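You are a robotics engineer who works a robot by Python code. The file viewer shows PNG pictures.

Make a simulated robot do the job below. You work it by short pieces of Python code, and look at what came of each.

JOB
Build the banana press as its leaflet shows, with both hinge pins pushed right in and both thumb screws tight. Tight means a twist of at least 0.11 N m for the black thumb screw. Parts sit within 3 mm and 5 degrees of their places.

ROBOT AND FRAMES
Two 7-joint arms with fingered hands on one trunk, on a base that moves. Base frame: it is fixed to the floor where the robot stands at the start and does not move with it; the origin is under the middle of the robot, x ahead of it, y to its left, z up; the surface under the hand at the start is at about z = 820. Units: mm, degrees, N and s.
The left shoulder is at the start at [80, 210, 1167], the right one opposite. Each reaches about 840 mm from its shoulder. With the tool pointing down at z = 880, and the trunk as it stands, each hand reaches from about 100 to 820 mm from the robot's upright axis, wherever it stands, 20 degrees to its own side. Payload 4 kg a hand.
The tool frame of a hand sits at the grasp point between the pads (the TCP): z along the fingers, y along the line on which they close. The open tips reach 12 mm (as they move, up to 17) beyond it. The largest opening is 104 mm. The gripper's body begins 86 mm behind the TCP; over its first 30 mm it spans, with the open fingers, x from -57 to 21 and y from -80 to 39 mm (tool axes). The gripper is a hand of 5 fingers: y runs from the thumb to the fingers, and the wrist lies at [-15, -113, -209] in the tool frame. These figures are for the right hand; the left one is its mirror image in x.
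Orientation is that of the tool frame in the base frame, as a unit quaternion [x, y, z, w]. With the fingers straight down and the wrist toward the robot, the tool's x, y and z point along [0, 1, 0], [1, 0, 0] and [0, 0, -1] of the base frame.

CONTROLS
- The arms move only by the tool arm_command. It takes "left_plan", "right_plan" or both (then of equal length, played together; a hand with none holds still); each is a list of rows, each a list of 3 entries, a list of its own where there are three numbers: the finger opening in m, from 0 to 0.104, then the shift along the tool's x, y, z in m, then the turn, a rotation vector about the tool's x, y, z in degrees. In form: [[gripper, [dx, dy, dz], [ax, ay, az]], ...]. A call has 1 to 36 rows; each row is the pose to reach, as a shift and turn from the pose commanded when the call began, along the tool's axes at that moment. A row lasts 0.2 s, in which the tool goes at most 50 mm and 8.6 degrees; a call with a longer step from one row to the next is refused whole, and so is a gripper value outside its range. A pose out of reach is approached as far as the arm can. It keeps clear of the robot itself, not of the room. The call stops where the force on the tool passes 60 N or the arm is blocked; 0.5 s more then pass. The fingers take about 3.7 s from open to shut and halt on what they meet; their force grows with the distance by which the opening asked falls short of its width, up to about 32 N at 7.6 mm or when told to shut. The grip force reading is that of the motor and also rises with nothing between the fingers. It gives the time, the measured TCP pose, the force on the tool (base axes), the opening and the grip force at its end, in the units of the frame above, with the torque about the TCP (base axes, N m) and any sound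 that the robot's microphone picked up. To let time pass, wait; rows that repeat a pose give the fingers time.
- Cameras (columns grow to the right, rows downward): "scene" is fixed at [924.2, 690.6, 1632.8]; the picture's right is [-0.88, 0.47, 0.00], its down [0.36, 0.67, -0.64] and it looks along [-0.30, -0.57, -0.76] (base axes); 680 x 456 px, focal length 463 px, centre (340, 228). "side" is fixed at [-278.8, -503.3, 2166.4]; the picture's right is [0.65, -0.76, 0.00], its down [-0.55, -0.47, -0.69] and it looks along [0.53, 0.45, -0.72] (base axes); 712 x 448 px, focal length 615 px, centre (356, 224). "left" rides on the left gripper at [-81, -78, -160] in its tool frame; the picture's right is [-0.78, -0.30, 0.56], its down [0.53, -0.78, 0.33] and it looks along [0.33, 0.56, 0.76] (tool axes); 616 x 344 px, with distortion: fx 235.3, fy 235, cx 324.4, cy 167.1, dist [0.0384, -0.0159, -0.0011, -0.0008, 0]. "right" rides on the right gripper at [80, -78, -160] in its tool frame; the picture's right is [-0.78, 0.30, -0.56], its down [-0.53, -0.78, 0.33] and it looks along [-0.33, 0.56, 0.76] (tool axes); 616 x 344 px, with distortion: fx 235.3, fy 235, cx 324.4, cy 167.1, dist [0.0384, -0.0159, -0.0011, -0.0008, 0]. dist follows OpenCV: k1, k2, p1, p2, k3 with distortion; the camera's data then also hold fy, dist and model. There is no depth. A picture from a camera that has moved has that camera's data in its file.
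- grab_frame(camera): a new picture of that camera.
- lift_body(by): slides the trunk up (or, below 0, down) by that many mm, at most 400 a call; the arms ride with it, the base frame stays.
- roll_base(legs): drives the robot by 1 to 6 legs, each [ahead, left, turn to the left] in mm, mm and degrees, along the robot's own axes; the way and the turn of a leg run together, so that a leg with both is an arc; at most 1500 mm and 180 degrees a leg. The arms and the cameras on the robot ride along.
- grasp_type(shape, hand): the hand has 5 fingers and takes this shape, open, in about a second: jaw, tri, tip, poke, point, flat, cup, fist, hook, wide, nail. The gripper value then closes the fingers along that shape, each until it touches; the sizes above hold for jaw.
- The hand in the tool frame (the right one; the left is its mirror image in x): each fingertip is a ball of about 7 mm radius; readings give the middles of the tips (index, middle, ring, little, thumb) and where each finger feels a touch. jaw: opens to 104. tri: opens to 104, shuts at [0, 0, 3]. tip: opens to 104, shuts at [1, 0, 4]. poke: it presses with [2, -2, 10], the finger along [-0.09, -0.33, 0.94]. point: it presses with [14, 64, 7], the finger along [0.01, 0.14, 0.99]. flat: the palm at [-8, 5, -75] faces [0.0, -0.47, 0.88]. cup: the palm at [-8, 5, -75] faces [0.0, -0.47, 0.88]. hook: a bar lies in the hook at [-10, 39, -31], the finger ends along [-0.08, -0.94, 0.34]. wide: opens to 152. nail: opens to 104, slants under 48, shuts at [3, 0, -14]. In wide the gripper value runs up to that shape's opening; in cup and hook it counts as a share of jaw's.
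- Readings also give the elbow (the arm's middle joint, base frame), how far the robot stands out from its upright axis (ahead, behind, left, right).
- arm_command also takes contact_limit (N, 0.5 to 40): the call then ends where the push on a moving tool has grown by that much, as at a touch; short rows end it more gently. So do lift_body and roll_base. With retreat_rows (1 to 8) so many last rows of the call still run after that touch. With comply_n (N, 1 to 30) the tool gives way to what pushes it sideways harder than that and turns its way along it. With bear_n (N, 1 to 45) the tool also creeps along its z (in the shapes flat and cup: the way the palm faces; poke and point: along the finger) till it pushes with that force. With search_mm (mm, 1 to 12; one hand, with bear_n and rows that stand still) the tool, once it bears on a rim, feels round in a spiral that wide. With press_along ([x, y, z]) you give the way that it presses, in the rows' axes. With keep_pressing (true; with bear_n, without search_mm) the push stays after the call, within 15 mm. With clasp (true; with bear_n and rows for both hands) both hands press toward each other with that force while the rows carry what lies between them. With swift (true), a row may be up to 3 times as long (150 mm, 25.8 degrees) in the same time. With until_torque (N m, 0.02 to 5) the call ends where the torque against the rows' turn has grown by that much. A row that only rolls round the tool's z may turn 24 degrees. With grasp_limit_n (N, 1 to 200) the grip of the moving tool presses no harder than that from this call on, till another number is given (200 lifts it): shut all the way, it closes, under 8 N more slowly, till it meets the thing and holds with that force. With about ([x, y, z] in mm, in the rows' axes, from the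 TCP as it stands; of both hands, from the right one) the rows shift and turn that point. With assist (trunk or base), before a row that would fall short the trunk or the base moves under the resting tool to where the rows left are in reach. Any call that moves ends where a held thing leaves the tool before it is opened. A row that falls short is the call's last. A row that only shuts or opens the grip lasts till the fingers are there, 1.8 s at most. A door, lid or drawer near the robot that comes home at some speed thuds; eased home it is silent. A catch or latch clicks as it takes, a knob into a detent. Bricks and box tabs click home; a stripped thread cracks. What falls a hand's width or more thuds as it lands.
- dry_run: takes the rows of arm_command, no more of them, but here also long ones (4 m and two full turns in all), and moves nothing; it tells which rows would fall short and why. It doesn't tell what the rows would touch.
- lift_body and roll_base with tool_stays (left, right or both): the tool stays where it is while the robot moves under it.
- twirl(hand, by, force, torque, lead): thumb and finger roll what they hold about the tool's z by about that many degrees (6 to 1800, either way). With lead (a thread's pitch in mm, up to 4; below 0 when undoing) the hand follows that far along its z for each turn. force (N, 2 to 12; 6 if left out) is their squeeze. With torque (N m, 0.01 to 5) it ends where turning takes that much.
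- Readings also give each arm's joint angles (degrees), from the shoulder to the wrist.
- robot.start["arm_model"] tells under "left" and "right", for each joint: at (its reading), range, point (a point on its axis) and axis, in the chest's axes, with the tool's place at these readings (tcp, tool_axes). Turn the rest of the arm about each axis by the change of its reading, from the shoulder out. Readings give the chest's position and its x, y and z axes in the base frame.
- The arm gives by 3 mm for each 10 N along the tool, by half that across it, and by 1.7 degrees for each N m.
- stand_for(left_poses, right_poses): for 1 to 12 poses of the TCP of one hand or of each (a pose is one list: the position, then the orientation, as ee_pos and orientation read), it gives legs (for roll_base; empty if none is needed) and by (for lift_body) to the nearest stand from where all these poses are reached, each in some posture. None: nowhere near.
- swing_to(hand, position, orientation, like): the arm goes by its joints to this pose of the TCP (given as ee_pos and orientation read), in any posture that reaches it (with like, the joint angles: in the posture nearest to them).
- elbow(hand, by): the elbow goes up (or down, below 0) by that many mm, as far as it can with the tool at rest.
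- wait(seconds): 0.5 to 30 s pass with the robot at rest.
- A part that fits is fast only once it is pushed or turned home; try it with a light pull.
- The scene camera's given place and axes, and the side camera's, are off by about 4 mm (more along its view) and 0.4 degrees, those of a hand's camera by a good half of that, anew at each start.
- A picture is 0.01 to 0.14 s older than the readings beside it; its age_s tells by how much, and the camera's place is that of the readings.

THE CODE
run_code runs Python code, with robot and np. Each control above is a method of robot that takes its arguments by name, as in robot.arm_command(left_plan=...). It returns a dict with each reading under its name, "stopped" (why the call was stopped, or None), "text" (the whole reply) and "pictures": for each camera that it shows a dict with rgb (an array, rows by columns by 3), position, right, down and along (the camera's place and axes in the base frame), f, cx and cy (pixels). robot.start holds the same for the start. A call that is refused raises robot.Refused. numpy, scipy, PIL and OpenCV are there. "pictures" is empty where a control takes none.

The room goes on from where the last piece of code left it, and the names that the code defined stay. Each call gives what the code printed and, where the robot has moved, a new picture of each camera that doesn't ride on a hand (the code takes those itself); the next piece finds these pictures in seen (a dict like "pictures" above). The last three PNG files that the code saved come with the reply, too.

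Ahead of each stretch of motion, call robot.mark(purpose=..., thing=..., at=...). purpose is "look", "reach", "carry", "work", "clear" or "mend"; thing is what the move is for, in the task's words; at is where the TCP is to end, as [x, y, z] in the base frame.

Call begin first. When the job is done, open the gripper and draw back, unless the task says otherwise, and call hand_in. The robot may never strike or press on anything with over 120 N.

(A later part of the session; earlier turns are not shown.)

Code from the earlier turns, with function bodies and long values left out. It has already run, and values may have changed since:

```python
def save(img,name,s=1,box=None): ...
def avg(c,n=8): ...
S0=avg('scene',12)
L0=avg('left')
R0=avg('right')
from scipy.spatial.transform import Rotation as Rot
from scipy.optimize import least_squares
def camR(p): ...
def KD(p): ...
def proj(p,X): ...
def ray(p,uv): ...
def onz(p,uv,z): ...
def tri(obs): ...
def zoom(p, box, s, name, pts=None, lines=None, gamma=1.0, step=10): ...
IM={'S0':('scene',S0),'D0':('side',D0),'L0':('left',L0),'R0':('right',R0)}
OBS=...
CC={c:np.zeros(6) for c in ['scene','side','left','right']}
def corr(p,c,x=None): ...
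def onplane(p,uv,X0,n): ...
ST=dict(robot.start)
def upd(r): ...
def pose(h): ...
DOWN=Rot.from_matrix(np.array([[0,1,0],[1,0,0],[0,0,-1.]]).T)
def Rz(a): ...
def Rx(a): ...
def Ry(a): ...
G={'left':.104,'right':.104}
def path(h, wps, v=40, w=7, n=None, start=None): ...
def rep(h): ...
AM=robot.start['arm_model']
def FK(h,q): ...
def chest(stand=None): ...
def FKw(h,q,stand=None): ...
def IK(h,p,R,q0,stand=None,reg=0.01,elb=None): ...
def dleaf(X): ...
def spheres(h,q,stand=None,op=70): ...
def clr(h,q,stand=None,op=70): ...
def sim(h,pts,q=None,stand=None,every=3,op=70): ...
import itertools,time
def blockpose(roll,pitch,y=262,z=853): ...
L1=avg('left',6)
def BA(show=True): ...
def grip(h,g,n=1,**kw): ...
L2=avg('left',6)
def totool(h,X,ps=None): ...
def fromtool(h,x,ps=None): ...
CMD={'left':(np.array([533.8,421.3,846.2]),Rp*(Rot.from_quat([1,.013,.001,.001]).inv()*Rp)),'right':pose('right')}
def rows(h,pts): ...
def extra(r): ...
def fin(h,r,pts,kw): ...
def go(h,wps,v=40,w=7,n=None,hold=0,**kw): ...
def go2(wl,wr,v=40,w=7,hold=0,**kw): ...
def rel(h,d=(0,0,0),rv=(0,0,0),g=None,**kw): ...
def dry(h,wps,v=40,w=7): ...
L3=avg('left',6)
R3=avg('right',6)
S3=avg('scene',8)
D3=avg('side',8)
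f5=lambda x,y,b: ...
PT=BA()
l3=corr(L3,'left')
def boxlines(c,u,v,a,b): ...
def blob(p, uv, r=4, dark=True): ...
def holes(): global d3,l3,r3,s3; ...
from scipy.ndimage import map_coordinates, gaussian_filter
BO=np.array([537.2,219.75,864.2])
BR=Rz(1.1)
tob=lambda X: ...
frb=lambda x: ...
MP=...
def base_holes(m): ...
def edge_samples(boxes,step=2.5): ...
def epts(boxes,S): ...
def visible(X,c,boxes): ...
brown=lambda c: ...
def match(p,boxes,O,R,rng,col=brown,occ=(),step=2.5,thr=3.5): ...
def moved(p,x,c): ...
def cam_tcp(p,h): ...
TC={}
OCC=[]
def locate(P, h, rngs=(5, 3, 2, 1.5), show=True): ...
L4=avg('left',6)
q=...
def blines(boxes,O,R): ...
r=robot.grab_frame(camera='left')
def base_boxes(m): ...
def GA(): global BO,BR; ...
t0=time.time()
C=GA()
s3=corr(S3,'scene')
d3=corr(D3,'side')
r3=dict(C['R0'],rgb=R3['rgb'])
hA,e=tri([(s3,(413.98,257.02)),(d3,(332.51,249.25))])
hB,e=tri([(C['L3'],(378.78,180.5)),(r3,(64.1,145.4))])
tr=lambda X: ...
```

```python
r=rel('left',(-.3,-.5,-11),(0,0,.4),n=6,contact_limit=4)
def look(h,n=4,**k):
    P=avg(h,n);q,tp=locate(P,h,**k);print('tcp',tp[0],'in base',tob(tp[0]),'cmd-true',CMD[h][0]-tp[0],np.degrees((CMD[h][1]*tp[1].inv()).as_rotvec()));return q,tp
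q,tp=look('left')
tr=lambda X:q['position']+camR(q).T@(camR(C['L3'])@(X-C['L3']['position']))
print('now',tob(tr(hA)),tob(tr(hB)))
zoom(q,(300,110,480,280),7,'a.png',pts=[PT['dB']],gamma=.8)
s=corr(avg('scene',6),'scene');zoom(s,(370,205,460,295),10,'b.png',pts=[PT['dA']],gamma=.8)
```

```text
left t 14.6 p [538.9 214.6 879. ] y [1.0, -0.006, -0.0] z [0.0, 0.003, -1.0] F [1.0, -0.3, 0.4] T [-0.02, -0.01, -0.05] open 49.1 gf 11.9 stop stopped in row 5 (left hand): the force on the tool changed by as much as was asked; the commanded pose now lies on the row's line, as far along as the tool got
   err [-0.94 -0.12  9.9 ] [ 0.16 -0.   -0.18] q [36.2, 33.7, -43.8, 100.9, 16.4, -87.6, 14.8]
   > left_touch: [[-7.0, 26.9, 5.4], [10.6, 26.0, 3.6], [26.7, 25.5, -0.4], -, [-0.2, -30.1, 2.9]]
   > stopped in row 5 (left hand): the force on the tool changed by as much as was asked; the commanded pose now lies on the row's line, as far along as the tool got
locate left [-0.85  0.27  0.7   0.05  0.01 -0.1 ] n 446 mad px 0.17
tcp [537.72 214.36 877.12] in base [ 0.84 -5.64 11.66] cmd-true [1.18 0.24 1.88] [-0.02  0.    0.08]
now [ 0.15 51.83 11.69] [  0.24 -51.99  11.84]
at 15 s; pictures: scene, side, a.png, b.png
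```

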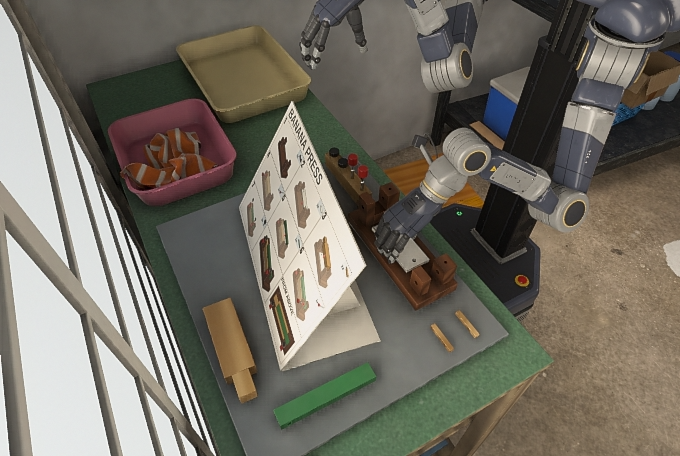

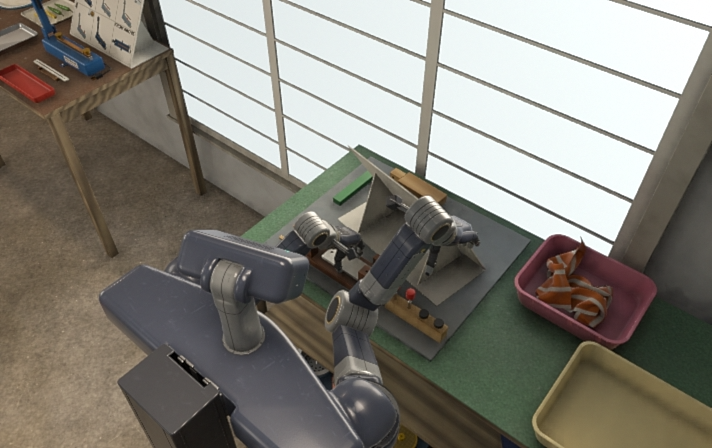

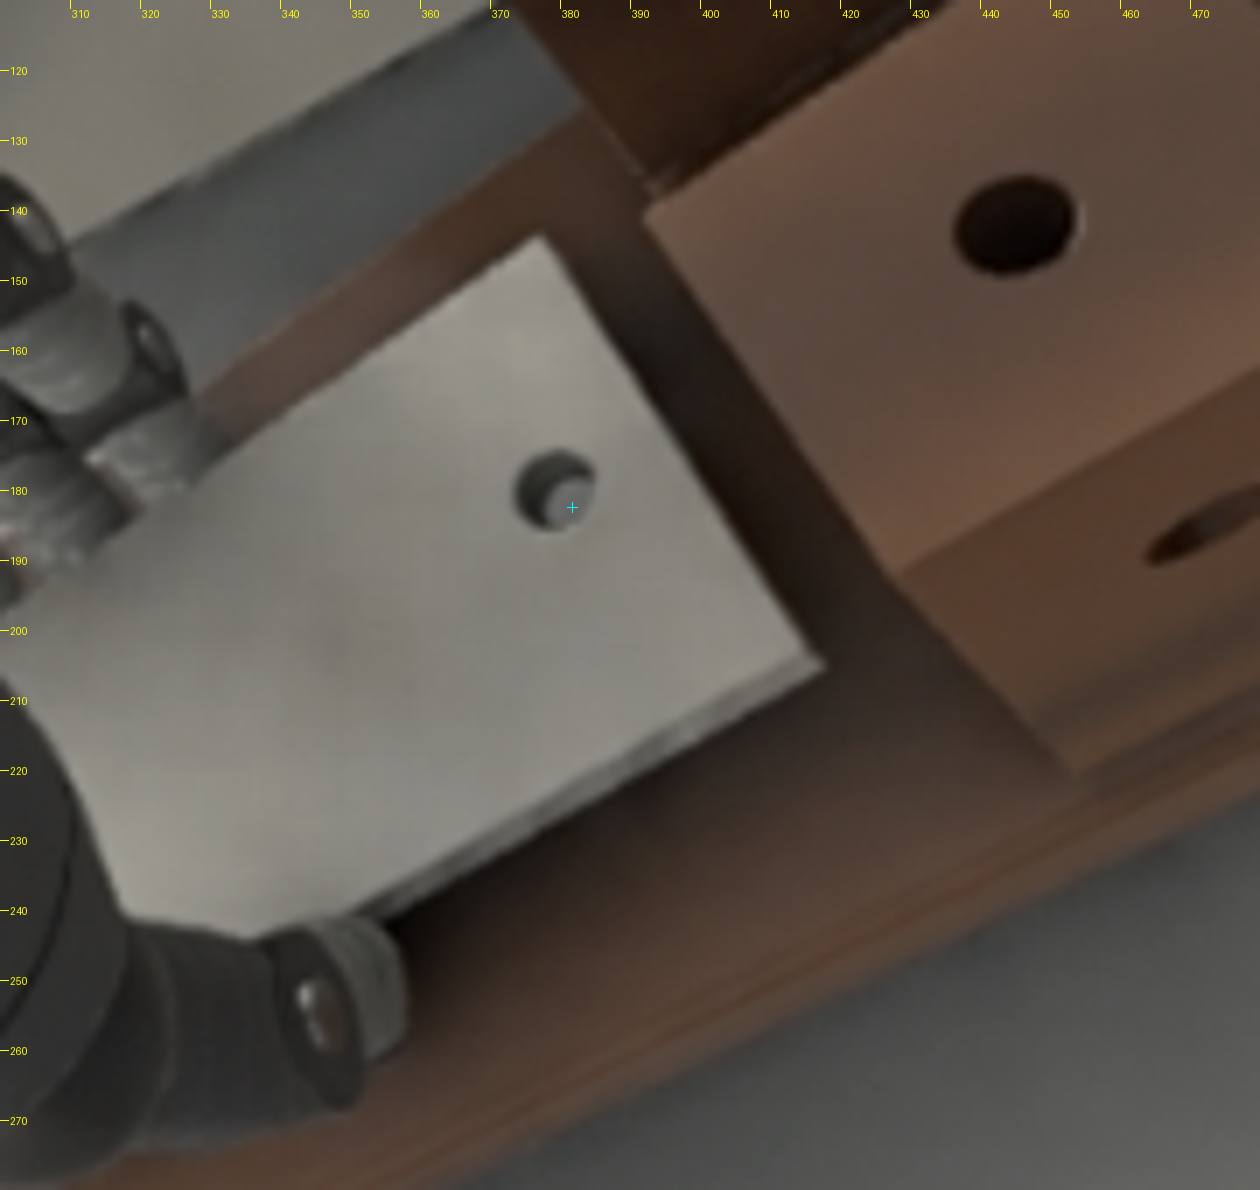

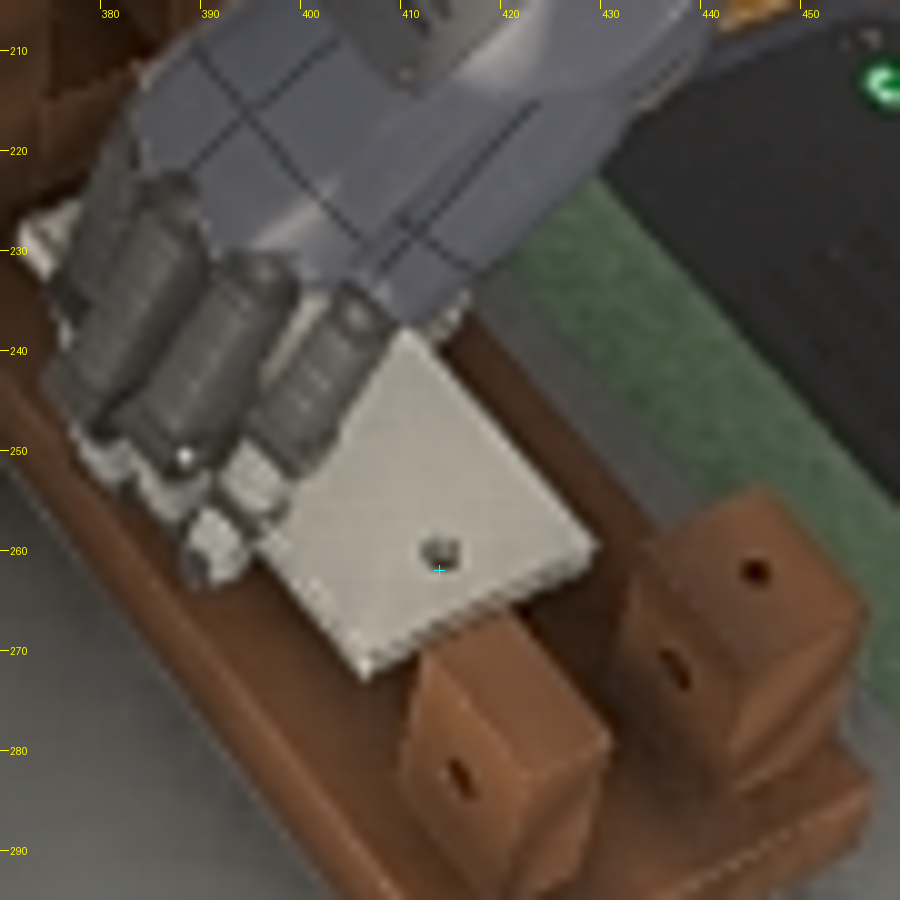

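```python
p=CMD['left'][0].copy()
robot.mark(purpose="clear",thing="white plate",at=(p+[0,0,30]).tolist())
pts=[(p,CMD['left'][1],.058),(p+[0,0,.5],CMD['left'][1],.064),(p+[0,0,1],CMD['left'][1],.068),(p+[0,0,4],CMD['left'][1],.070),(p+[0,0,14],CMD['left'][1],.072),(p+[0,0,25],CMD['left'][1],.074),(p+[0,0,30],CMD['left'][1],.074)]
def play(h,pts,**kw):
    r=upd(robot.arm_command(**{h+'_plan':rows(h,pts)},**kw)); fin(h,r,pts,kw); extra(r); return r
r=play('left',pts)
q,tp=look('left')
s=corr(avg('scene',6),'scene');d=corr(avg('side',6),'side');rr,_=locate(avg('right',4),'right')
A=frb((0,51.8,7));B=frb((0,-51.8,7))
ls=blines([((-28,-65.3,0),(28,65.3,7))],BO,BR)
zoom(q,(280,130,480,300),7,'a.png',pts=[PT['dB']],lines=ls,gamma=.8)
zoom(s,(370,205,460,295),10,'b.png',pts=[PT['dA']],lines=ls,gamma=.8)
zoom(q,(340,140,440,230),12,'c.png',gamma=.8)
```

```text
left t 17.8 p [540.4 213.1 907. ] y [1.0, -0.004, -0.0] z [0.0, 0.006, -1.0] F [-0.8, -0.7, -0.3] T [0.03, 0.03, 0.02] open 75.7 gf 0.2 stop None
   err [ 1.5 -1.5 -2. ] [ 0.16 -0.    0.08] q [34.4, 38.2, -41.8, 101.7, 18.7, -92.3, 16.1]
locate left [ 0.7   0.38 -1.18 -0.03  0.05 -0.08] n 513 mad px 0.16
tcp [539.54 214.06 906.21] in base [ 2.63 -5.94 40.75] cmd-true [-0.64  0.54  2.79] [-0.11 -0.01  0.04]
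locate right [-0.18 -0.65  0.4   0.09 -0.05  0.14] n 434 mad px 0.20
at 18 s; pictures: scene, side, a.png, b.png, c.png
```

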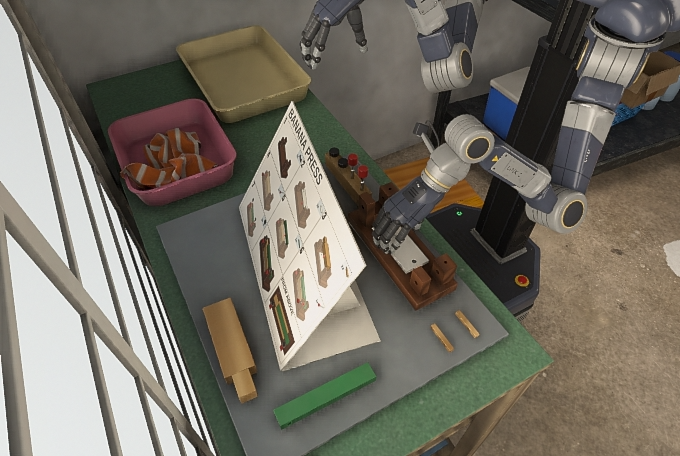

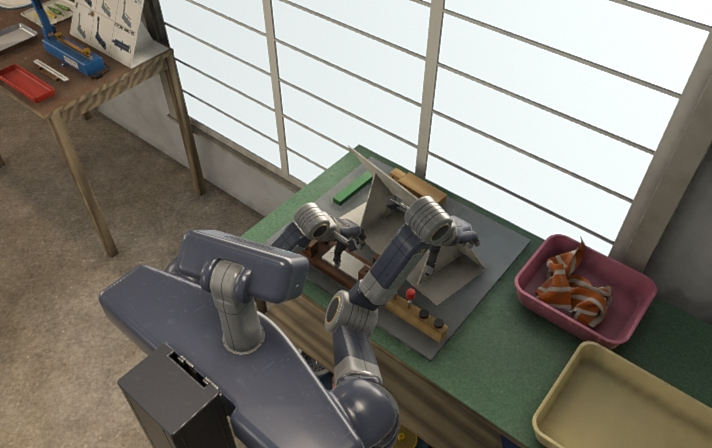

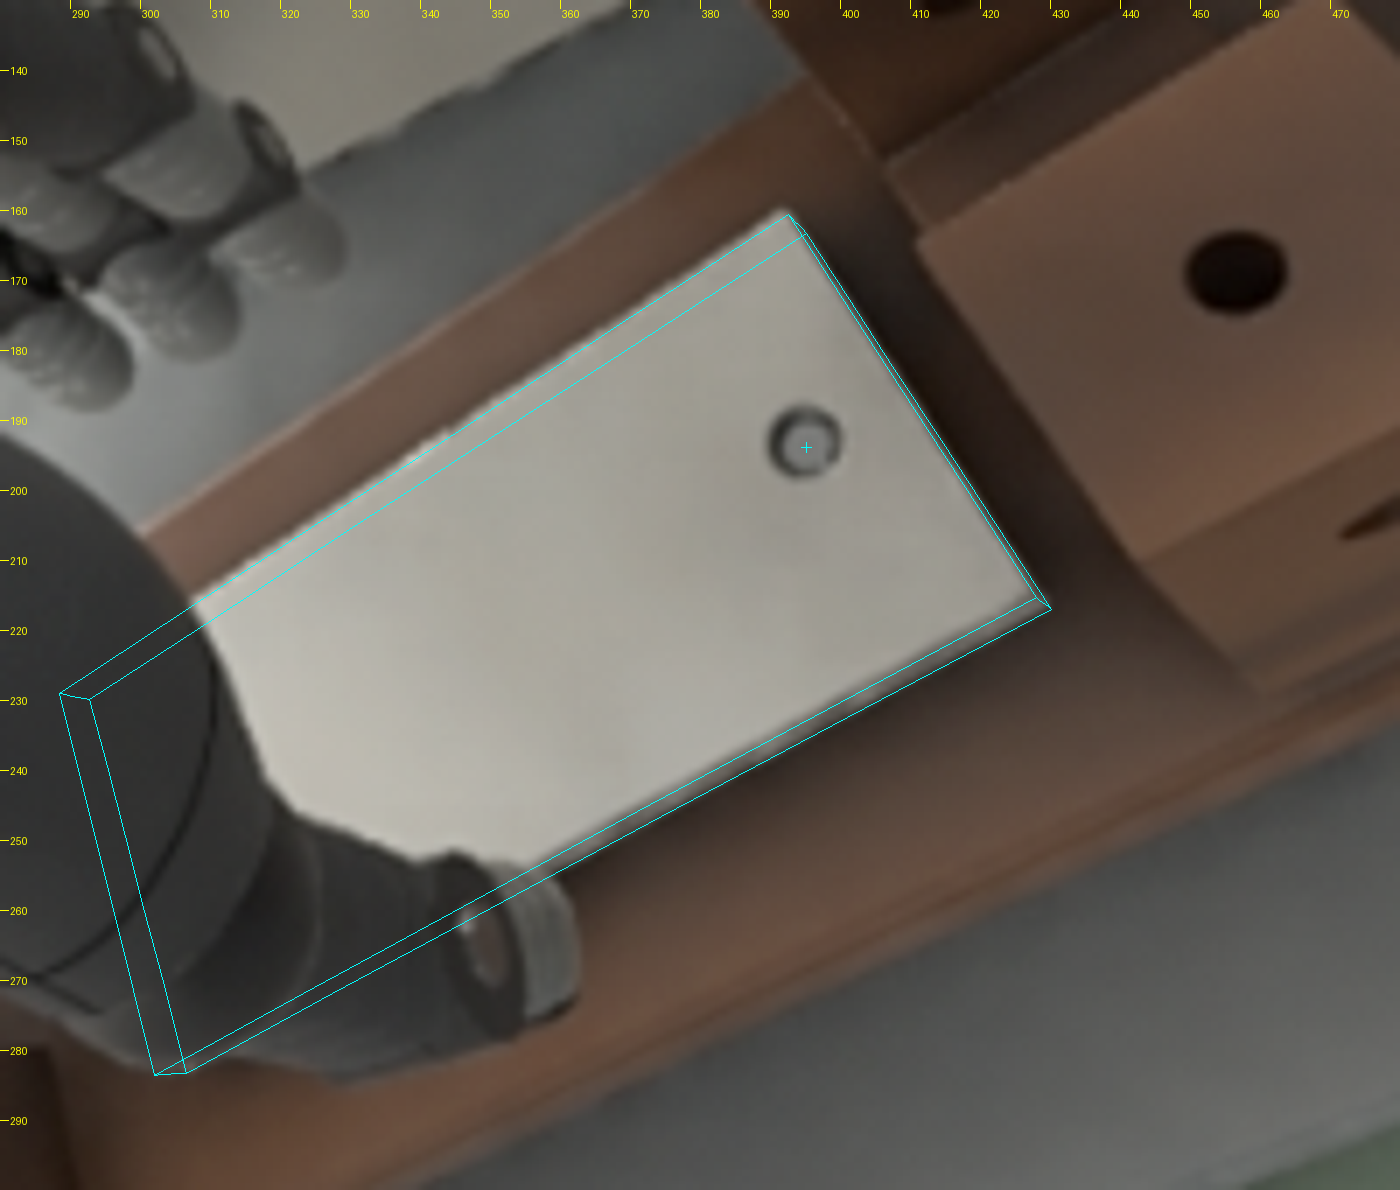

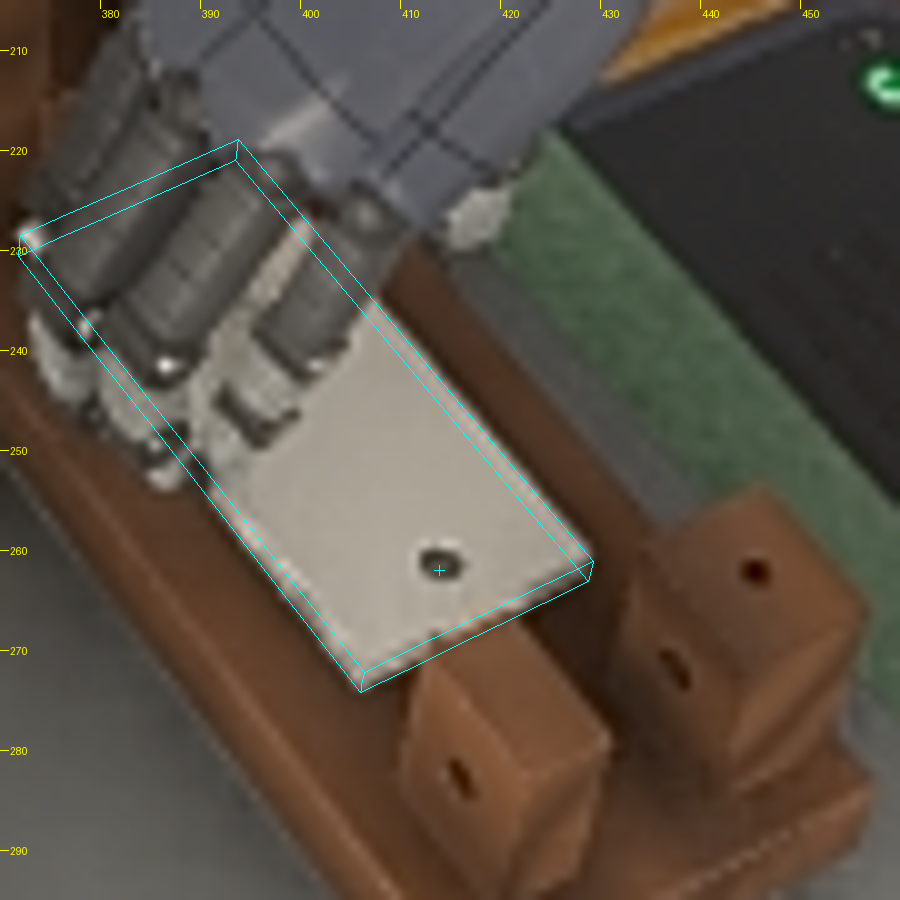

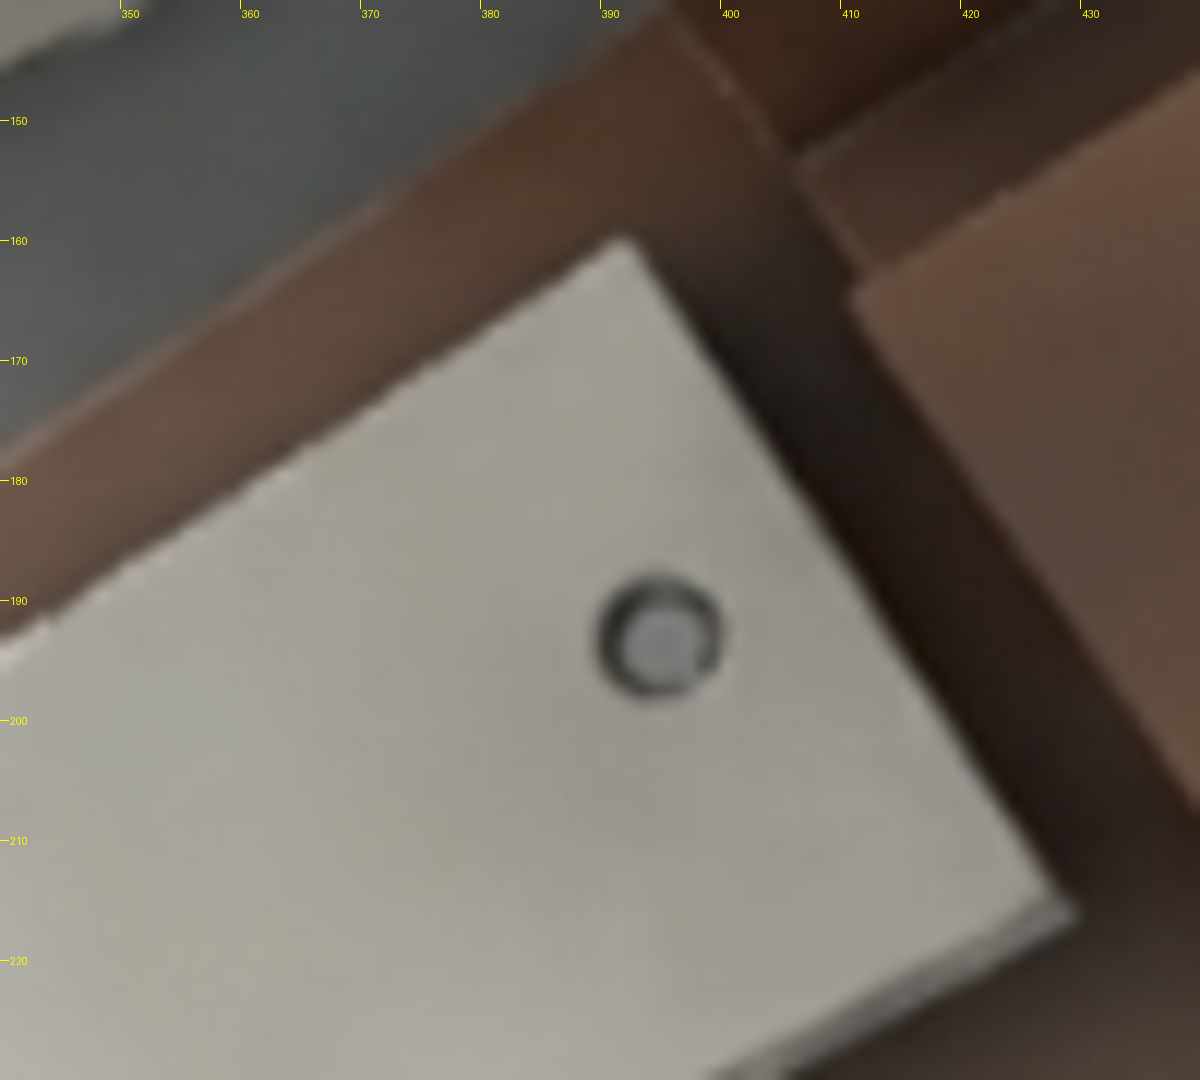

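```python
CMD['left']=(np.array([540.05,215.05,906.5]),CMD['left'][1])
def settled(h):
    P=robot.grab_frame(camera=h)['pictures'][h]; return cam_tcp(P,h),Rot.from_matrix(camR(P).T@TC[h][1])
def fin(h,r,pts,kw):
    G[h]=pts[-1][2];m=settled(h)
    if any(k in kw for k in('bear_n','comply_n')): CMD[h]=m
    elif r['stopped']:
        al=[CMD[h]]+[(p,R) for p,R,g in pts];best=None
        for a,b in zip(al,al[1:]):
            d=b[0]-a[0];t=np.clip((m[0]-a[0])@d/(d@d+1e-9),0,1);p=a[0]+t*d;e=np.linalg.norm(p-m[0])
            if best is None or e<best[0]: best=(e,p,a[1]*Rot.from_rotvec(t*(a[1].inv()*b[1]).as_rotvec()))
        CMD[h]=best[1:]
    else: CMD[h]=(pts[-1][0],pts[-1][1])
    rep(h); print('   settled-target',m[0]-pts[-1][0],np.degrees((m[1]*pts[-1][1].inv()).as_rotvec()),'q',ST[h+'_joint angles'])
def sols(h,p,R,stand,op=75,n=10,seed=0):
    rs=np.random.RandomState(seed);lo,hi=np.array(AM[h]['range']).T;o=[]
    for i in range(n):
        q0=np.array([rs.uniform(-60,60),rs.uniform(20,90),rs.uniform(-90,90),rs.uniform(20,90),rs.uniform(-90,90),rs.uniform(-100,-20),rs.uniform(-120,120)])
        q,e=IK(h,p,R,q0,stand,reg=.003)
        if e<1:
            c=clr(h,q,stand,op);th=c.pop('thumb');k=min(c,key=c.get);o.append((int(FKw(h,q,stand)[2][3][2]),np.round(q).astype(int).tolist(),k,c[k],th))
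    o.sort()
    if not o: print('    none')
    for x in o[::max(1,len(o)//3)]: print('    ',x)
stand=(260,820,-90,1200)
for roll,pitch in [(15,10),(20,10),(10,15),(25,5)]:
    print('block',roll,pitch);sols('left',*blockpose(roll,pitch),stand)
    print('  place');sols('left',np.array([536,240,895.]),Rz(1.1)*Ry(pitch)*Rx(-roll)*DOWN,stand)
for roll,pitch in [(0,0),(0,12),(20,10),(30,10)]:
    Rl=Rz(-90)*Ry(pitch)*Rx(roll)*DOWN
    print('lever',roll,pitch);sols('left',np.array([806,418,847.]),Rl,stand,50)
    print('  place');sols('left',np.array([537,205,920.]),Rz(-90)*Rl,stand,50)
def pinR(roll): return Rz(1.1)*Rx(roll)*Ry(-90)*DOWN
for roll in(0,45,90,-45,-90):
    print('pin roll',roll,np.round(pinR(roll).as_matrix()[:,1],2))
    for x in(380,472): sols('right',np.array([x,323,892.]),pinR(roll),stand,22)
```

```text
block 15 10
     (1044, [43, 62, 0, 28, -11, -62, 53], 'fore', 17, 27)
     (1060, [35, 65, 37, 28, -40, -59, 45], 'fore', 2, 27)
     (1067, [33, 66, 45, 28, -47, -58, 43], 'fore', 0, 27)
     (1205, [52, 88, -144, 28, -62, 41, -107], 'wrist', 42, 27)
  place
     (956, [-6, 39, 7, 77, -33, -102, 86], 'palm', 153, 202)
     (973, [-23, 44, 35, 77, -49, -94, 77], 'palm', 153, 202)
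     (1013, [-35, 53, 59, 77, -65, -83, 70], 'palm', 153, 202)
     (1024, [33, 56, -63, 77, 18, -106, 120], 'fore', 141, 202)
block 20 10
     (1027, [43, 58, 4, 34, -10, -61, 52], 'fore', 23, 27)
     (1042, [34, 61, 35, 34, -33, -58, 43], 'fore', 10, 27)
     (1053, [32, 63, 46, 34, -41, -56, 40], 'fore', 5, 27)
     (1215, [54, 89, -146, 34, -62, 34, -102], 'wrist', 35, 27)
  place
     (947, [-7, 36, 8, 82, -33, -98, 89], 'palm', 155, 204)
     (961, [-24, 40, 35, 82, -47, -91, 80], 'palm', 155, 204)
     (1000, [-37, 50, 59, 82, -62, -80, 73], 'palm', 155, 204)
     (1006, [34, 51, -62, 82, 12, -104, 121], 'fore', 153, 204)
block 10 15
     (1102, [43, 75, -1, 7, -10, -60, 52], 'fore', 28, 29)
     (1108, [41, 75, 34, 7, -44, -59, 50], 'fore', 19, 29)
     (1110, [41, 75, 39, 7, -48, -59, 50], 'fore', 18, 29)
     (1166, [46, 81, -137, 7, -56, 55, -124], 'fore', 48, 29)
  place
     (970, [-5, 44, 11, 73, -30, -105, 82], 'palm', 148, 193)
     (987, [-19, 48, 35, 73, -47, -98, 73], 'palm', 148, 193)
     (1037, [-31, 59, 62, 73, -67, -86, 65], 'palm', 148, 193)
     (1047, [-33, 61, 66, 73, -70, -84, 64], 'palm', 148, 193)
block 25 5
     (998, [43, 51, 4, 44, -10, -56, 53], 'wrist', 16, 25)
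     (1017, [30, 55, 38, 44, -30, -53, 41], 'fore', 7, 25)
     (1025, [28, 57, 45, 44, -34, -51, 38], 'fore', 5, 25)
     (1225, [56, 91, -147, 44, -81, 25, -81], 'wrist', 11, 25)
  place
     (935, [-8, 32, 5, 84, -37, -94, 94], 'palm', 161, 214)
     (945, [-25, 35, 30, 84, -48, -88, 87], 'palm', 161, 214)
     (966, [-37, 41, 50, 84, -58, -80, 81], 'palm', 161, 214)
     (971, [-39, 42, 53, 84, -59, -79, 80], 'palm', 161, 214)
lever 0 0
     (933, [51, 31, 12, 80, 26, -92, -57], 'fing', 18, 92)
     (939, [41, 33, 28, 80, 19, -94, -63], 'fing', 18, 92)
     (947, [34, 35, 39, 80, 13, -95, -67], 'fing', 18, 92)
     (965, [26, 41, 54, 80, 4, -96, -74], 'fing', 18, 92)
  place
     (1098, [22, 74, -22, 20, 57, -101, -100], 'wrist', -19, 133)
     (1100, [23, 74, -26, 20, 61, -100, -100], 'wrist', -19, 133)
     (1107, [12, 75, 37, 20, -1, -105, -109], 'wrist', -19, 133)
lever 0 12
     (950, [44, 37, 17, 75, 11, -97, -55], 'palm', 13, 74)
     (955, [38, 39, 26, 75, 5, -98, -59], 'palm', 13, 74)
     (965, [31, 41, 38, 75, -2, -98, -64], 'palm', 13, 74)
     (1003, [88, 51, -62, 75, 56, -79, -28], 'palm', 13, 74)
  place
     (1079, [11, 70, 9, 30, 17, -105, -100], 'wrist', 27, 145)
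     (1086, [20, 71, -26, 30, 50, -101, -93], 'wrist', 26, 145)
     (1108, [3, 74, 49, 30, -23, -105, -110], 'wrist', 28, 145)
lever 20 10
     (920, [41, 25, 10, 90, 7, -84, -58], 'fing', 16, 81)
     (923, [31, 26, 23, 90, 3, -85, -63], 'fing', 16, 81)
     (944, [12, 34, 51, 90, -8, -84, -75], 'fing', 16, 81)
  place
     (1006, [16, 53, 2, 59, 31, -102, -106], 'wrist', 24, 149)
     (1014, [6, 55, 22, 59, 15, -105, -114], 'wrist', 25, 149)
     (1019, [30, 56, -29, 59, 54, -94, -97], 'wrist', 24, 149)
lever 30 10
     (911, [34, 20, 14, 95, 1, -76, -61], 'palm', 17, 87)
     (913, [26, 21, 25, 95, -1, -76, -64], 'palm', 17, 87)
     (929, [4, 28, 54, 95, -9, -75, -76], 'palm', 17, 87)
  place
     (980, [14, 47, 8, 68, 30, -99, -113], 'wrist', 23, 153)
     (984, [28, 47, -17, 68, 46, -93, -105], 'wrist', 22, 153)
     (990, [33, 49, -26, 68, 52, -89, -102], 'wrist', 22, 153)
pin roll 0 [0. 0. 1.]
    none
    none
pin roll 45 [ 0.01 -0.71  0.71]
     (914, [-25, 22, 13, 42, 129, -68, -84], 'fing', 359, 375)
     (915, [-28, 22, 17, 42, 127, -69, -83], 'fing', 359, 375)
     (952, [13, 35, -81, 42, -161, -62, -107], 'fing', 359, 375)
     (1025, [-45, 52, 125, 42, 34, -100, -88], 'fing', 359, 375)
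     (934, [-32, 32, 4, 28, 145, -64, -97], 'fing', 281, 297)
     (936, [-37, 32, 18, 28, 133, -65, -95], 'fing', 281, 297)
     (969, [-12, 40, -75, 28, 35, 64, 66], 'fing', 281, 297)
     (1025, [-47, 52, 123, 28, 37, -86, -97], 'fing', 281, 297)
pin roll 90 [ 0.02 -1.    0.  ]
     (901, [-37, 10, 20, 72, 98, -37, -14], 'fing', 363, 370)
     (902, [-46, 11, 31, 72, 95, -38, -14], 'fing', 363, 370)
     (948, [34, 33, -94, 72, -164, -18, -73], 'fing', 363, 370)
     (908, [-34, 18, 0, 62, 116, -22, -27], 'fing', 284, 291)
     (909, [-40, 18, 8, 62, 111, -23, -26], 'fing', 284, 291)
     (932, [4, 28, -66, 62, -161, -14, -82], 'fing', 284, 291)
     (1060, [-70, 60, 121, 62, 36, -67, -43], 'fing', 284, 291)
pin roll -45 [-0.01  0.71  0.71]
    none
    none
pin roll -90 [-0.02  1.    0.  ]
    none
    none
at 18 s; pictures: none, as the robot has not moved
```

```python
def spheres(h,q,stand=None,op=70):
    p,R,J,A=FKw(h,q,stand);sx=1 if h=='right' else -1;S=[]
    seg=lambda a,b,r,nm,n=6:[S.append((a+(b-a)*t,r,nm)) for t in np.linspace(0,1,n)]
    T=lambda x,y,z:p+R@np.array([sx*x,y,z])
    seg(J[1],J[3],48,'upper');seg(J[3],J[3],58,'elbow',1);seg(J[3],J[5],42,'fore',12);seg(J[5],J[5],52,'wrist',1)
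    seg(J[5],J[5]-A[6]*(130 if h=='left' else -130),40,'cuff');seg(T(-5,-30,-105),T(0,20,-70),25,'palm');seg(T(-35,-30,-105),T(-38,15,-75),23,'palm')
    seg(T(80,-78,-160),T(30,-80,-175),25,'cam',3)
    seg(T(0,-35,-80),T(0,-op/2-7,2),12,'thumb')
    for x in (6,-27): seg(T(x,25,-65),T(x,op/4+35,-30),10,'fing',3);seg(T(x,op/4+35,-30),T(x,op/2+7,3),9,'fing',3)
    return S
for stand in[(420,865,-90,1167),(420,865,-90,1250)]:
  print(stand)
  for roll,pitch in [(15,10),(10,10),(15,5)]:
    print('block',roll,pitch);sols('left',*blockpose(roll,pitch),stand)
    print('  place');sols('left',np.array([536,240,895.]),Rz(1.1)*Ry(pitch)*Rx(-roll)*DOWN,stand)
  for roll,pitch in [(15,10)]:
    Rl=Rz(-90)*Ry(pitch)*Rx(roll)*DOWN
    print('lever',roll,pitch);sols('left',np.array([806,418,847.]),Rl,stand,50)
    print('  place');sols('left',np.array([537,205,920.]),Rz(-90)*Rl,stand,50)
  for roll in(60,90):
    print('pin roll',roll)
    for x in(380,472): sols('right',np.array([x,323,892.]),pinR(roll),stand,22)
s0=corr(S0,'scene')
print('leg',onplane(s0,(360+625/3.5,60+1100/3.5),[0,545,0],[0,1,0]),onplane(s0,(360+395/3.5,60+1385/3.5),[0,545,0],[0,1,0]),onplane(s0,(360+320/3.5,60+1385/3.5),[0,545,0],[0,1,0]))
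for y in (520,535,555): print(y,onplane(s0,(360+625/3.5,60+1100/3.5),[0,y,0],[0,1,0]),onplane(s0,(360+395/3.5,60+1385/3.5),[0,y,0],[0,1,0]))
```

```text
(420, 865, -90, 1167)
block 15 10
     (963, [25, 51, 2, 55, -19, -82, 65], 'fore', 34, 27)
     (985, [9, 56, 38, 55, -43, -75, 53], 'fore', 16, 27)
     (1004, [48, 59, -50, 55, -163, 82, -94], 'wrist', 55, 27)
  place
     (983, [-24, 56, 9, 56, -39, -105, 104], 'palm', 153, 202)
     (989, [-30, 57, 21, 56, -49, -101, 100], 'palm', 153, 202)
     (1003, [-4, 60, -36, 56, 0, -111, 121], 'fore', 139, 202)
     (1020, [-40, 63, 47, 56, -70, -92, 95], 'palm', 153, 202)
block 10 10
     (977, [25, 55, -1, 50, -19, -84, 65], 'fore', 30, 27)
     (994, [12, 58, 33, 50, -44, -78, 54], 'fore', 11, 27)
     (1021, [5, 63, 53, 50, -59, -72, 50], 'fore', 2, 27)
  place
     (999, [-23, 60, 10, 50, -39, -106, 101], 'palm', 151, 200)
     (1005, [-28, 61, 21, 50, -49, -103, 98], 'palm', 151, 200)
     (1025, [-3, 65, -41, 50, 8, -111, 120], 'fore', 125, 200)
     (1036, [-37, 67, 48, 50, -72, -95, 93], 'palm', 151, 200)
block 15 5
     (954, [24, 49, 0, 58, -23, -80, 67], 'fore', 20, 25)
     (973, [7, 53, 35, 58, -45, -73, 56], 'fore', 5, 25)
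     (995, [47, 57, -51, 58, 11, -82, 87], 'wrist', 35, 25)
  place
     (985, [-24, 56, 6, 53, -41, -105, 105], 'palm', 157, 209)
     (990, [-30, 57, 19, 53, -52, -102, 102], 'palm', 157, 209)
     (1006, [-7, 60, -36, 53, -4, -111, 120], 'fore', 151, 209)
     (1015, [-39, 62, 43, 53, -72, -93, 97], 'palm', 157, 209)
lever 15 10
     (880, [23, 21, 3, 104, 0, -95, -32], 'fing', 15, 79)
     (883, [6, 22, 24, 104, -6, -95, -38], 'fing', 15, 79)
     (917, [-22, 35, 63, 104, -21, -90, -56], 'fing', 15, 79)
  place
     (1025, [-4, 65, 5, 44, 23, -95, -90], 'wrist', 40, 147)
     (1031, [6, 67, -20, 44, 45, -90, -83], 'fore', 36, 147)
     (1047, [-15, 69, 37, 44, -6, -97, -101], 'wrist', 40, 147)
pin roll 60
     (879, [-6, 20, 20, 56, 106, -75, -46], 'fing', 360, 374)
     (882, [26, 22, -32, 56, 130, -65, -52], 'fing', 360, 374)
     (889, [35, 25, -50, 56, 141, -61, -56], 'fing', 360, 374)
     (962, [45, 46, -101, 56, -163, -57, -81], 'fing', 360, 374)
     (879, [-20, 21, 20, 55, 112, -63, -52], 'fing', 281, 295)
     (884, [-30, 23, 36, 55, 104, -67, -51], 'fing', 281, 295)
     (942, [31, 41, -92, 55, -162, -49, -87], 'fing', 281, 295)
     (991, [-43, 53, 112, 55, 41, -96, -60], 'fing', 281, 295)
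pin roll 90
     (872, [-6, 15, 17, 73, 87, -64, -3], 'fing', 363, 370)
     (874, [33, 16, -35, 73, 102, -54, -4], 'fing', 363, 370)
     (885, [-35, 22, 60, 73, 72, -76, -5], 'fing', 363, 370)
     (991, [-40, 53, 108, 73, 29, -99, -25], 'fing', 363, 370)
     (871, [-15, 15, 10, 73, 90, -48, -4], 'fing', 284, 291)
     (874, [16, 16, -33, 73, 103, -39, -5], 'fing', 284, 291)
     (877, [23, 18, -43, 73, 107, -37, -6], 'fing', 284, 291)
     (1020, [-52, 59, 115, 73, 27, -89, -30], 'fing', 284, 291)
(420, 865, -90, 1250)
block 15 10
     (1030, [26, 46, 0, 47, -19, -69, 70], 'fore', 42, 27)
     (1046, [11, 50, 37, 47, -42, -64, 59], 'fore', 26, 27)
     (1063, [7, 54, 52, 47, -51, -60, 55], 'fore', 22, 27)
  place
     (1042, [-25, 50, 11, 50, -38, -94, 110], 'palm', 153, 202)
     (1053, [-32, 52, 30, 50, -53, -90, 105], 'palm', 153, 202)
     (1056, [-6, 53, -33, 50, -4, -100, 124], 'fore', 144, 202)
     (1082, [-40, 58, 54, 50, -72, -82, 101], 'palm', 153, 202)
block 10 10
     (1044, [26, 50, -3, 41, -18, -72, 70], 'fore', 39, 27)
     (1059, [13, 53, 34, 41, -45, -66, 60], 'fore', 23, 27)
     (1077, [42, 57, -52, 41, 16, -72, 85], 'fore', 59, 27)
  place
     (1058, [-24, 54, 13, 44, -39, -96, 107], 'palm', 151, 200)
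     (1065, [-29, 55, 26, 44, -49, -93, 104], 'palm', 151, 200)
     (1075, [-6, 57, -37, 44, 2, -101, 122], 'fore', 134, 200)
     (1089, [-36, 60, 49, 44, -68, -86, 100], 'palm', 151, 200)
block 15 5
     (1022, [25, 44, -1, 49, -24, -68, 73], 'fore', 26, 25)
     (1037, [9, 48, 35, 49, -45, -62, 63], 'fore', 15, 25)
     (1056, [45, 52, -53, 49, 8, -70, 91], 'wrist', 35, 25)
  place
     (1048, [-27, 51, 13, 46, -45, -94, 111], 'palm', 157, 209)
     (1055, [-32, 53, 26, 46, -55, -91, 108], 'palm', 157, 209)
     (1062, [-35, 54, 35, 46, -62, -88, 107], 'palm', 157, 209)
     (1074, [-39, 57, 46, 46, -71, -85, 105], 'palm', 157, 209)
lever 15 10
     (953, [21, 12, 4, 97, 0, -79, -32], 'fing', 15, 79)
     (954, [3, 13, 26, 97, -3, -79, -36], 'fing', 15, 79)
     (964, [-21, 20, 58, 97, -9, -78, -46], 'fing', 15, 79)
     (1042, [84, 46, -93, 97, 27, -69, 10], 'fing', 15, 79)
  place
     (1079, [-1, 59, -2, 39, 28, -84, -93], 'wrist', 40, 147)
     (1082, [3, 60, -14, 39, 39, -82, -90], 'wrist', 40, 147)
     (1098, [-14, 62, 37, 39, -3, -87, -104], 'wrist', 40, 147)
pin roll 60
     (976, [-2, 28, 23, 29, 104, -84, -64], 'fing', 360, 374)
     (985, [23, 31, -49, 29, 155, -74, -72], 'fing', 360, 374)
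     (1019, [28, 40, -92, 29, -164, -73, -82], 'fing', 360, 374)
     (1024, [-16, 41, 96, 29, 42, -98, -68], 'fing', 360, 374)
     (976, [-15, 28, 19, 28, 115, -73, -71], 'fing', 281, 295)
     (982, [-21, 30, 40, 28, 100, -77, -69], 'fing', 281, 295)
     (1012, [14, 38, -85, 28, 21, 66, 91], 'fing', 281, 295)
     (1037, [-28, 44, 107, 28, 40, -90, -74], 'fing', 281, 295)
pin roll 90
     (958, [-8, 17, 22, 54, 92, -67, -21], 'fing', 363, 370)
     (962, [33, 19, -42, 54, 119, -54, -25], 'fing', 363, 370)
     (976, [-31, 26, 68, 54, 69, -79, -23], 'fing', 363, 370)
     (1049, [-32, 47, 110, 54, 28, -94, -37], 'fing', 363, 370)
     (957, [-17, 17, 14, 54, 102, -51, -25], 'fing', 284, 291)
     (964, [-36, 20, 45, 54, 88, -58, -24], 'fing', 284, 291)
     (1021, [33, 40, -98, 54, -162, -35, -65], 'fing', 284, 291)
leg [400.05 545.   733.96] [402.5  545.   134.88] [538.73 545.   390.15]
520 [310.19 520.   580.4 ] [ 313.06  520.   -120.88]
535 [364.11 535.   672.54] [366.72 535.    32.57]
555 [435.99 555.   795.39] [438.28 555.   237.18]
at 18 s; pictures: none, as the robot has not moved
```

```python
robot.mark(purpose="clear",thing="white plate",at=[540,215,990])
r=upd(robot.lift_body(by=83)); extra(r)
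for h in CMD: CMD[h]=(CMD[h][0]+[0,0,83],CMD[h][1]); print(CMD[h][0],settled(h)[0],pose(h)[0])
robot.mark(purpose="reach",thing="first hinge pin",at=[527,43,934])
r=upd(robot.grasp_type(shape='tri',hand='right'));print(r['text'])
RB=blockpose(15,10)[1]
wl=[([430,385,985],Rz(90)*RB,.078)]
wr=[([522,30,1060],DOWN,.06),([526.7,43.1,975],DOWN,.048)]
dry('left',wl);dry('right',wr)
sim('left',path('left',wl,start=CMD['left']));sim('right',path('right',wr,start=CMD['right']));
```

```text
[540.05 215.05 989.5 ] [540.07 213.77 988.36] [540.3 213.5 990.7]
[ 521.4  -82.6 1226.2] [ 521.73  -81.87 1225.1 ] [ 522.1  -82.  1226. ]
time: 20.3
left_ee_pos: [540.2, 214.1, 990.3]
left_orientation: [0.709, 0.706, 0.002, -0.002]
left_wrist_force: [0.2, 0.1, 0.3]
left_torque: [0.0, -0.02, -0.02]
left_opening: 75.7
left_grasp_force: 0.0
left_shape: jaw
left_fingertips: [[-6.2, 44.2, 3.6], [12.2, 43.6, 3.8], [28.3, 44.1, -0.4], [41.3, 43.6, -12.4], [0.1, -45.2, 2.6]]
left_joint angles: [34.6, 38.1, -42.0, 101.8, 18.7, -92.3, 16.2]
left_elbow: [215.0, 318.4, 1004.2]
right_ee_pos: [522.3, -83.6, 1227.0]
right_orientation: [0.707, 0.707, -0.001, 0.0]
right_wrist_force: [-0.6, -0.3, -0.2]
right_torque: [-0.02, 0.0, 0.0]
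right_opening: 102.4
right_grasp_force: 0.1
right_shape: tri
right_fingertips: [[8.6, 57.8, 3.0], [-9.2, 59.0, 4.1], [-25.0, -6.8, -51.7], [-37.1, -8.5, -56.5], [0.0, -58.4, 1.7]]
right_joint angles: [-41.9, 78.8, 28.7, 91.3, -49.6, -115.5, -16.6]
right_elbow: [288.9, -9.5, 1173.5]
trunk travel left (down, up): [-625.0, 215.0]
robot x, y, heading: [1.1, 1.2, -0.1]
stands out: [612.0, 270.0, 386.0, 300.0]
chest position: [3.7, 1.7, 1250.4]
chest axes: [[1.0, 0.0, -0.0027], [0.0, 1.0, -0.0009], [0.0027, 0.0009, 1.0]]
every row is in reach
left fingertips at the last pose, as now bent (base frame): [[439.0, 426.0, 975.0], [421.0, 426.0, 971.0], [405.0, 427.0, 971.0], [388.0, 428.0, 979.0], [429.0, 339.0, 990.0]]
every row is in reach
right fingertips at the last pose, as now bent (base frame): [[584.0, 50.0, 973.0], [585.0, 33.0, 972.0], [519.0, 17.0, 1028.0], [517.0, 5.0, 1032.0], [467.0, 42.0, 974.0]]
0 [537. 219. 989.] q [ 35.  37. -41. 102.  18. -92.  17.] err 0.0 elb [ 212.  318. 1003.] palm 110
3 [514. 255. 988.] q [ 37.  32. -38. 107.   9. -96.  28.] err 0.0 elb [189. 307. 987.] fing 142
6 [489. 295. 987.] q [  37.   28.  -34.  111.   -0. -101.   41.] err 0.0 elb [172. 295. 977.] fing 182
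9 [463. 334. 986.] q [  34.   25.  -25.  113.   -9. -107.   53.] err 0.0 elb [166. 279. 971.] cam 206
12 [437. 373. 985.] q [  26.   24.   -9.  113.  -18. -112.   61.] err 0.0 elb [171. 259. 968.] cam 222
14 [430. 385. 985.] q [  24.   24.   -5.  113.  -20. -113.   63.] err 0.0 elb [174. 255. 968.] cam 228
0 [ 521.  -73. 1218.] q [ -42.   77.   28.   91.  -48. -115.  -14.] err 0.0 elb [ 287.   -9. 1164.] fing 135
3 [ 522.   -5. 1140.] q [ -46.   62.   21.   91.  -38. -109.    3.] err 0.0 elb [ 253.  -22. 1091.] fing 81
6 [ 522.   34. 1043.] q [ -43.   46.   12.   89.  -28. -100.   19.] err 0.0 elb [ 226.  -67. 1030.] fing 69
9 [527.  43. 975.] q [-43.  39.  12.  85. -26. -90.  24.] err 0.0 elb [ 202.  -88. 1004.] palm 95
at 20 s; pictures: scene, side
```

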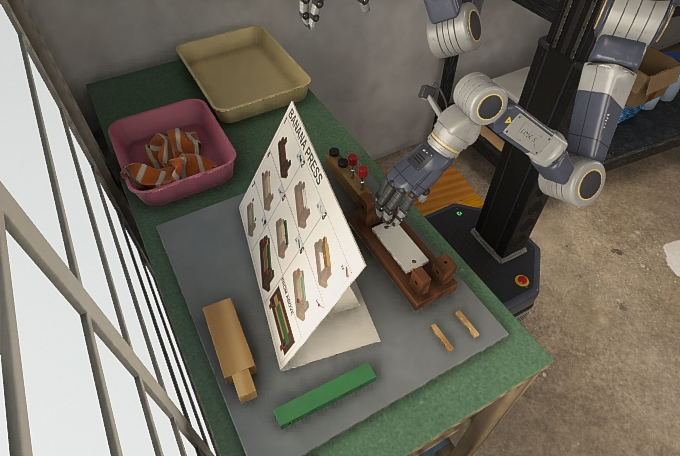

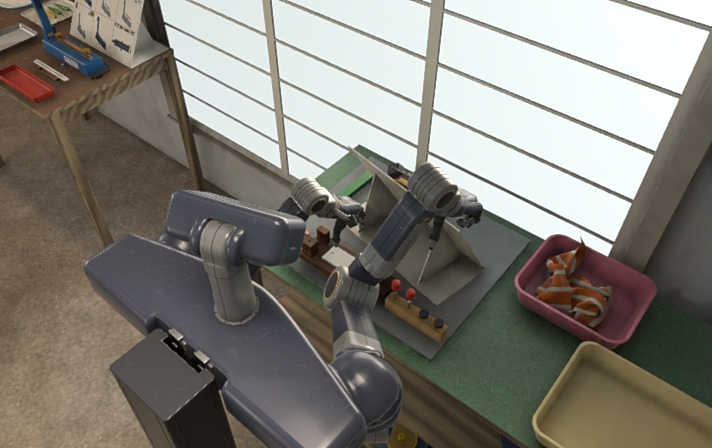

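```python
wl=[([430,385,975],Rz(90)*RB,.078)]
r=go2(wl,wr)
OCC=[((-28,-65.3,0),(28,65.3,8))]
q,tp=look('right');print(ST['right_fingertips'])
rq1=q
zoom(q,(0,0,616,344),2.5,'a.png',pts=[PT[k] for k in('pin1','pin2','sc1','sc2')],gamma=.7,step=20)
zoom(q,(200,140,360,280),8,'b.png',pts=[PT[k] for k in('pin1','pin2','sc1','sc2')],gamma=.7)
```

```text
left t 24.4 p [429.7 382.9 976. ] y [0.046, 0.984, -0.173] z [0.251, -0.179, -0.951] F [0.1, -0.5, 0.8] T [0.02, -0.02, -0.01] open 79.0 gf 0.0 stop None
   settled-target [ 2.07 -3.99 -0.71] [-0.07 -0.02  0.11] q [42.7, 24.6, -27.7, 112.9, -11.9, -113.5, 71.6]
right t 24.4 p [526.4  43.8 976.7] y [1.0, -0.0, -0.001] z [-0.001, -0.001, -1.0] F [0.1, 0.3, 0.4] T [0.01, -0.02, 0.02] open 49.0 gf 0.1 stop None
   settled-target [ 0.17 -0.92  1.3 ] [-0.11  0.05  0.07] q [-68.0, 49.0, 50.9, 86.1, -46.0, -78.9, 8.2]
locate right [-0.7   0.1  -0.53  0.38  0.01  0.17] n 360 mad px 0.16
tcp [526.17  42.28 975.77] in base [ -14.   -177.37  110.47] cmd-true [ 0.53  0.82 -0.77] [-0.26 -0.06 -0.24]
[[8.0, 32.3, 3.9], [-9.5, 30.7, 3.5], [-25.5, -6.8, -55.2], [-36.6, -8.4, -62.1], [-0.5, -32.0, 2.8]]
at 24 s; pictures: scene, side, a.png, b.png
```

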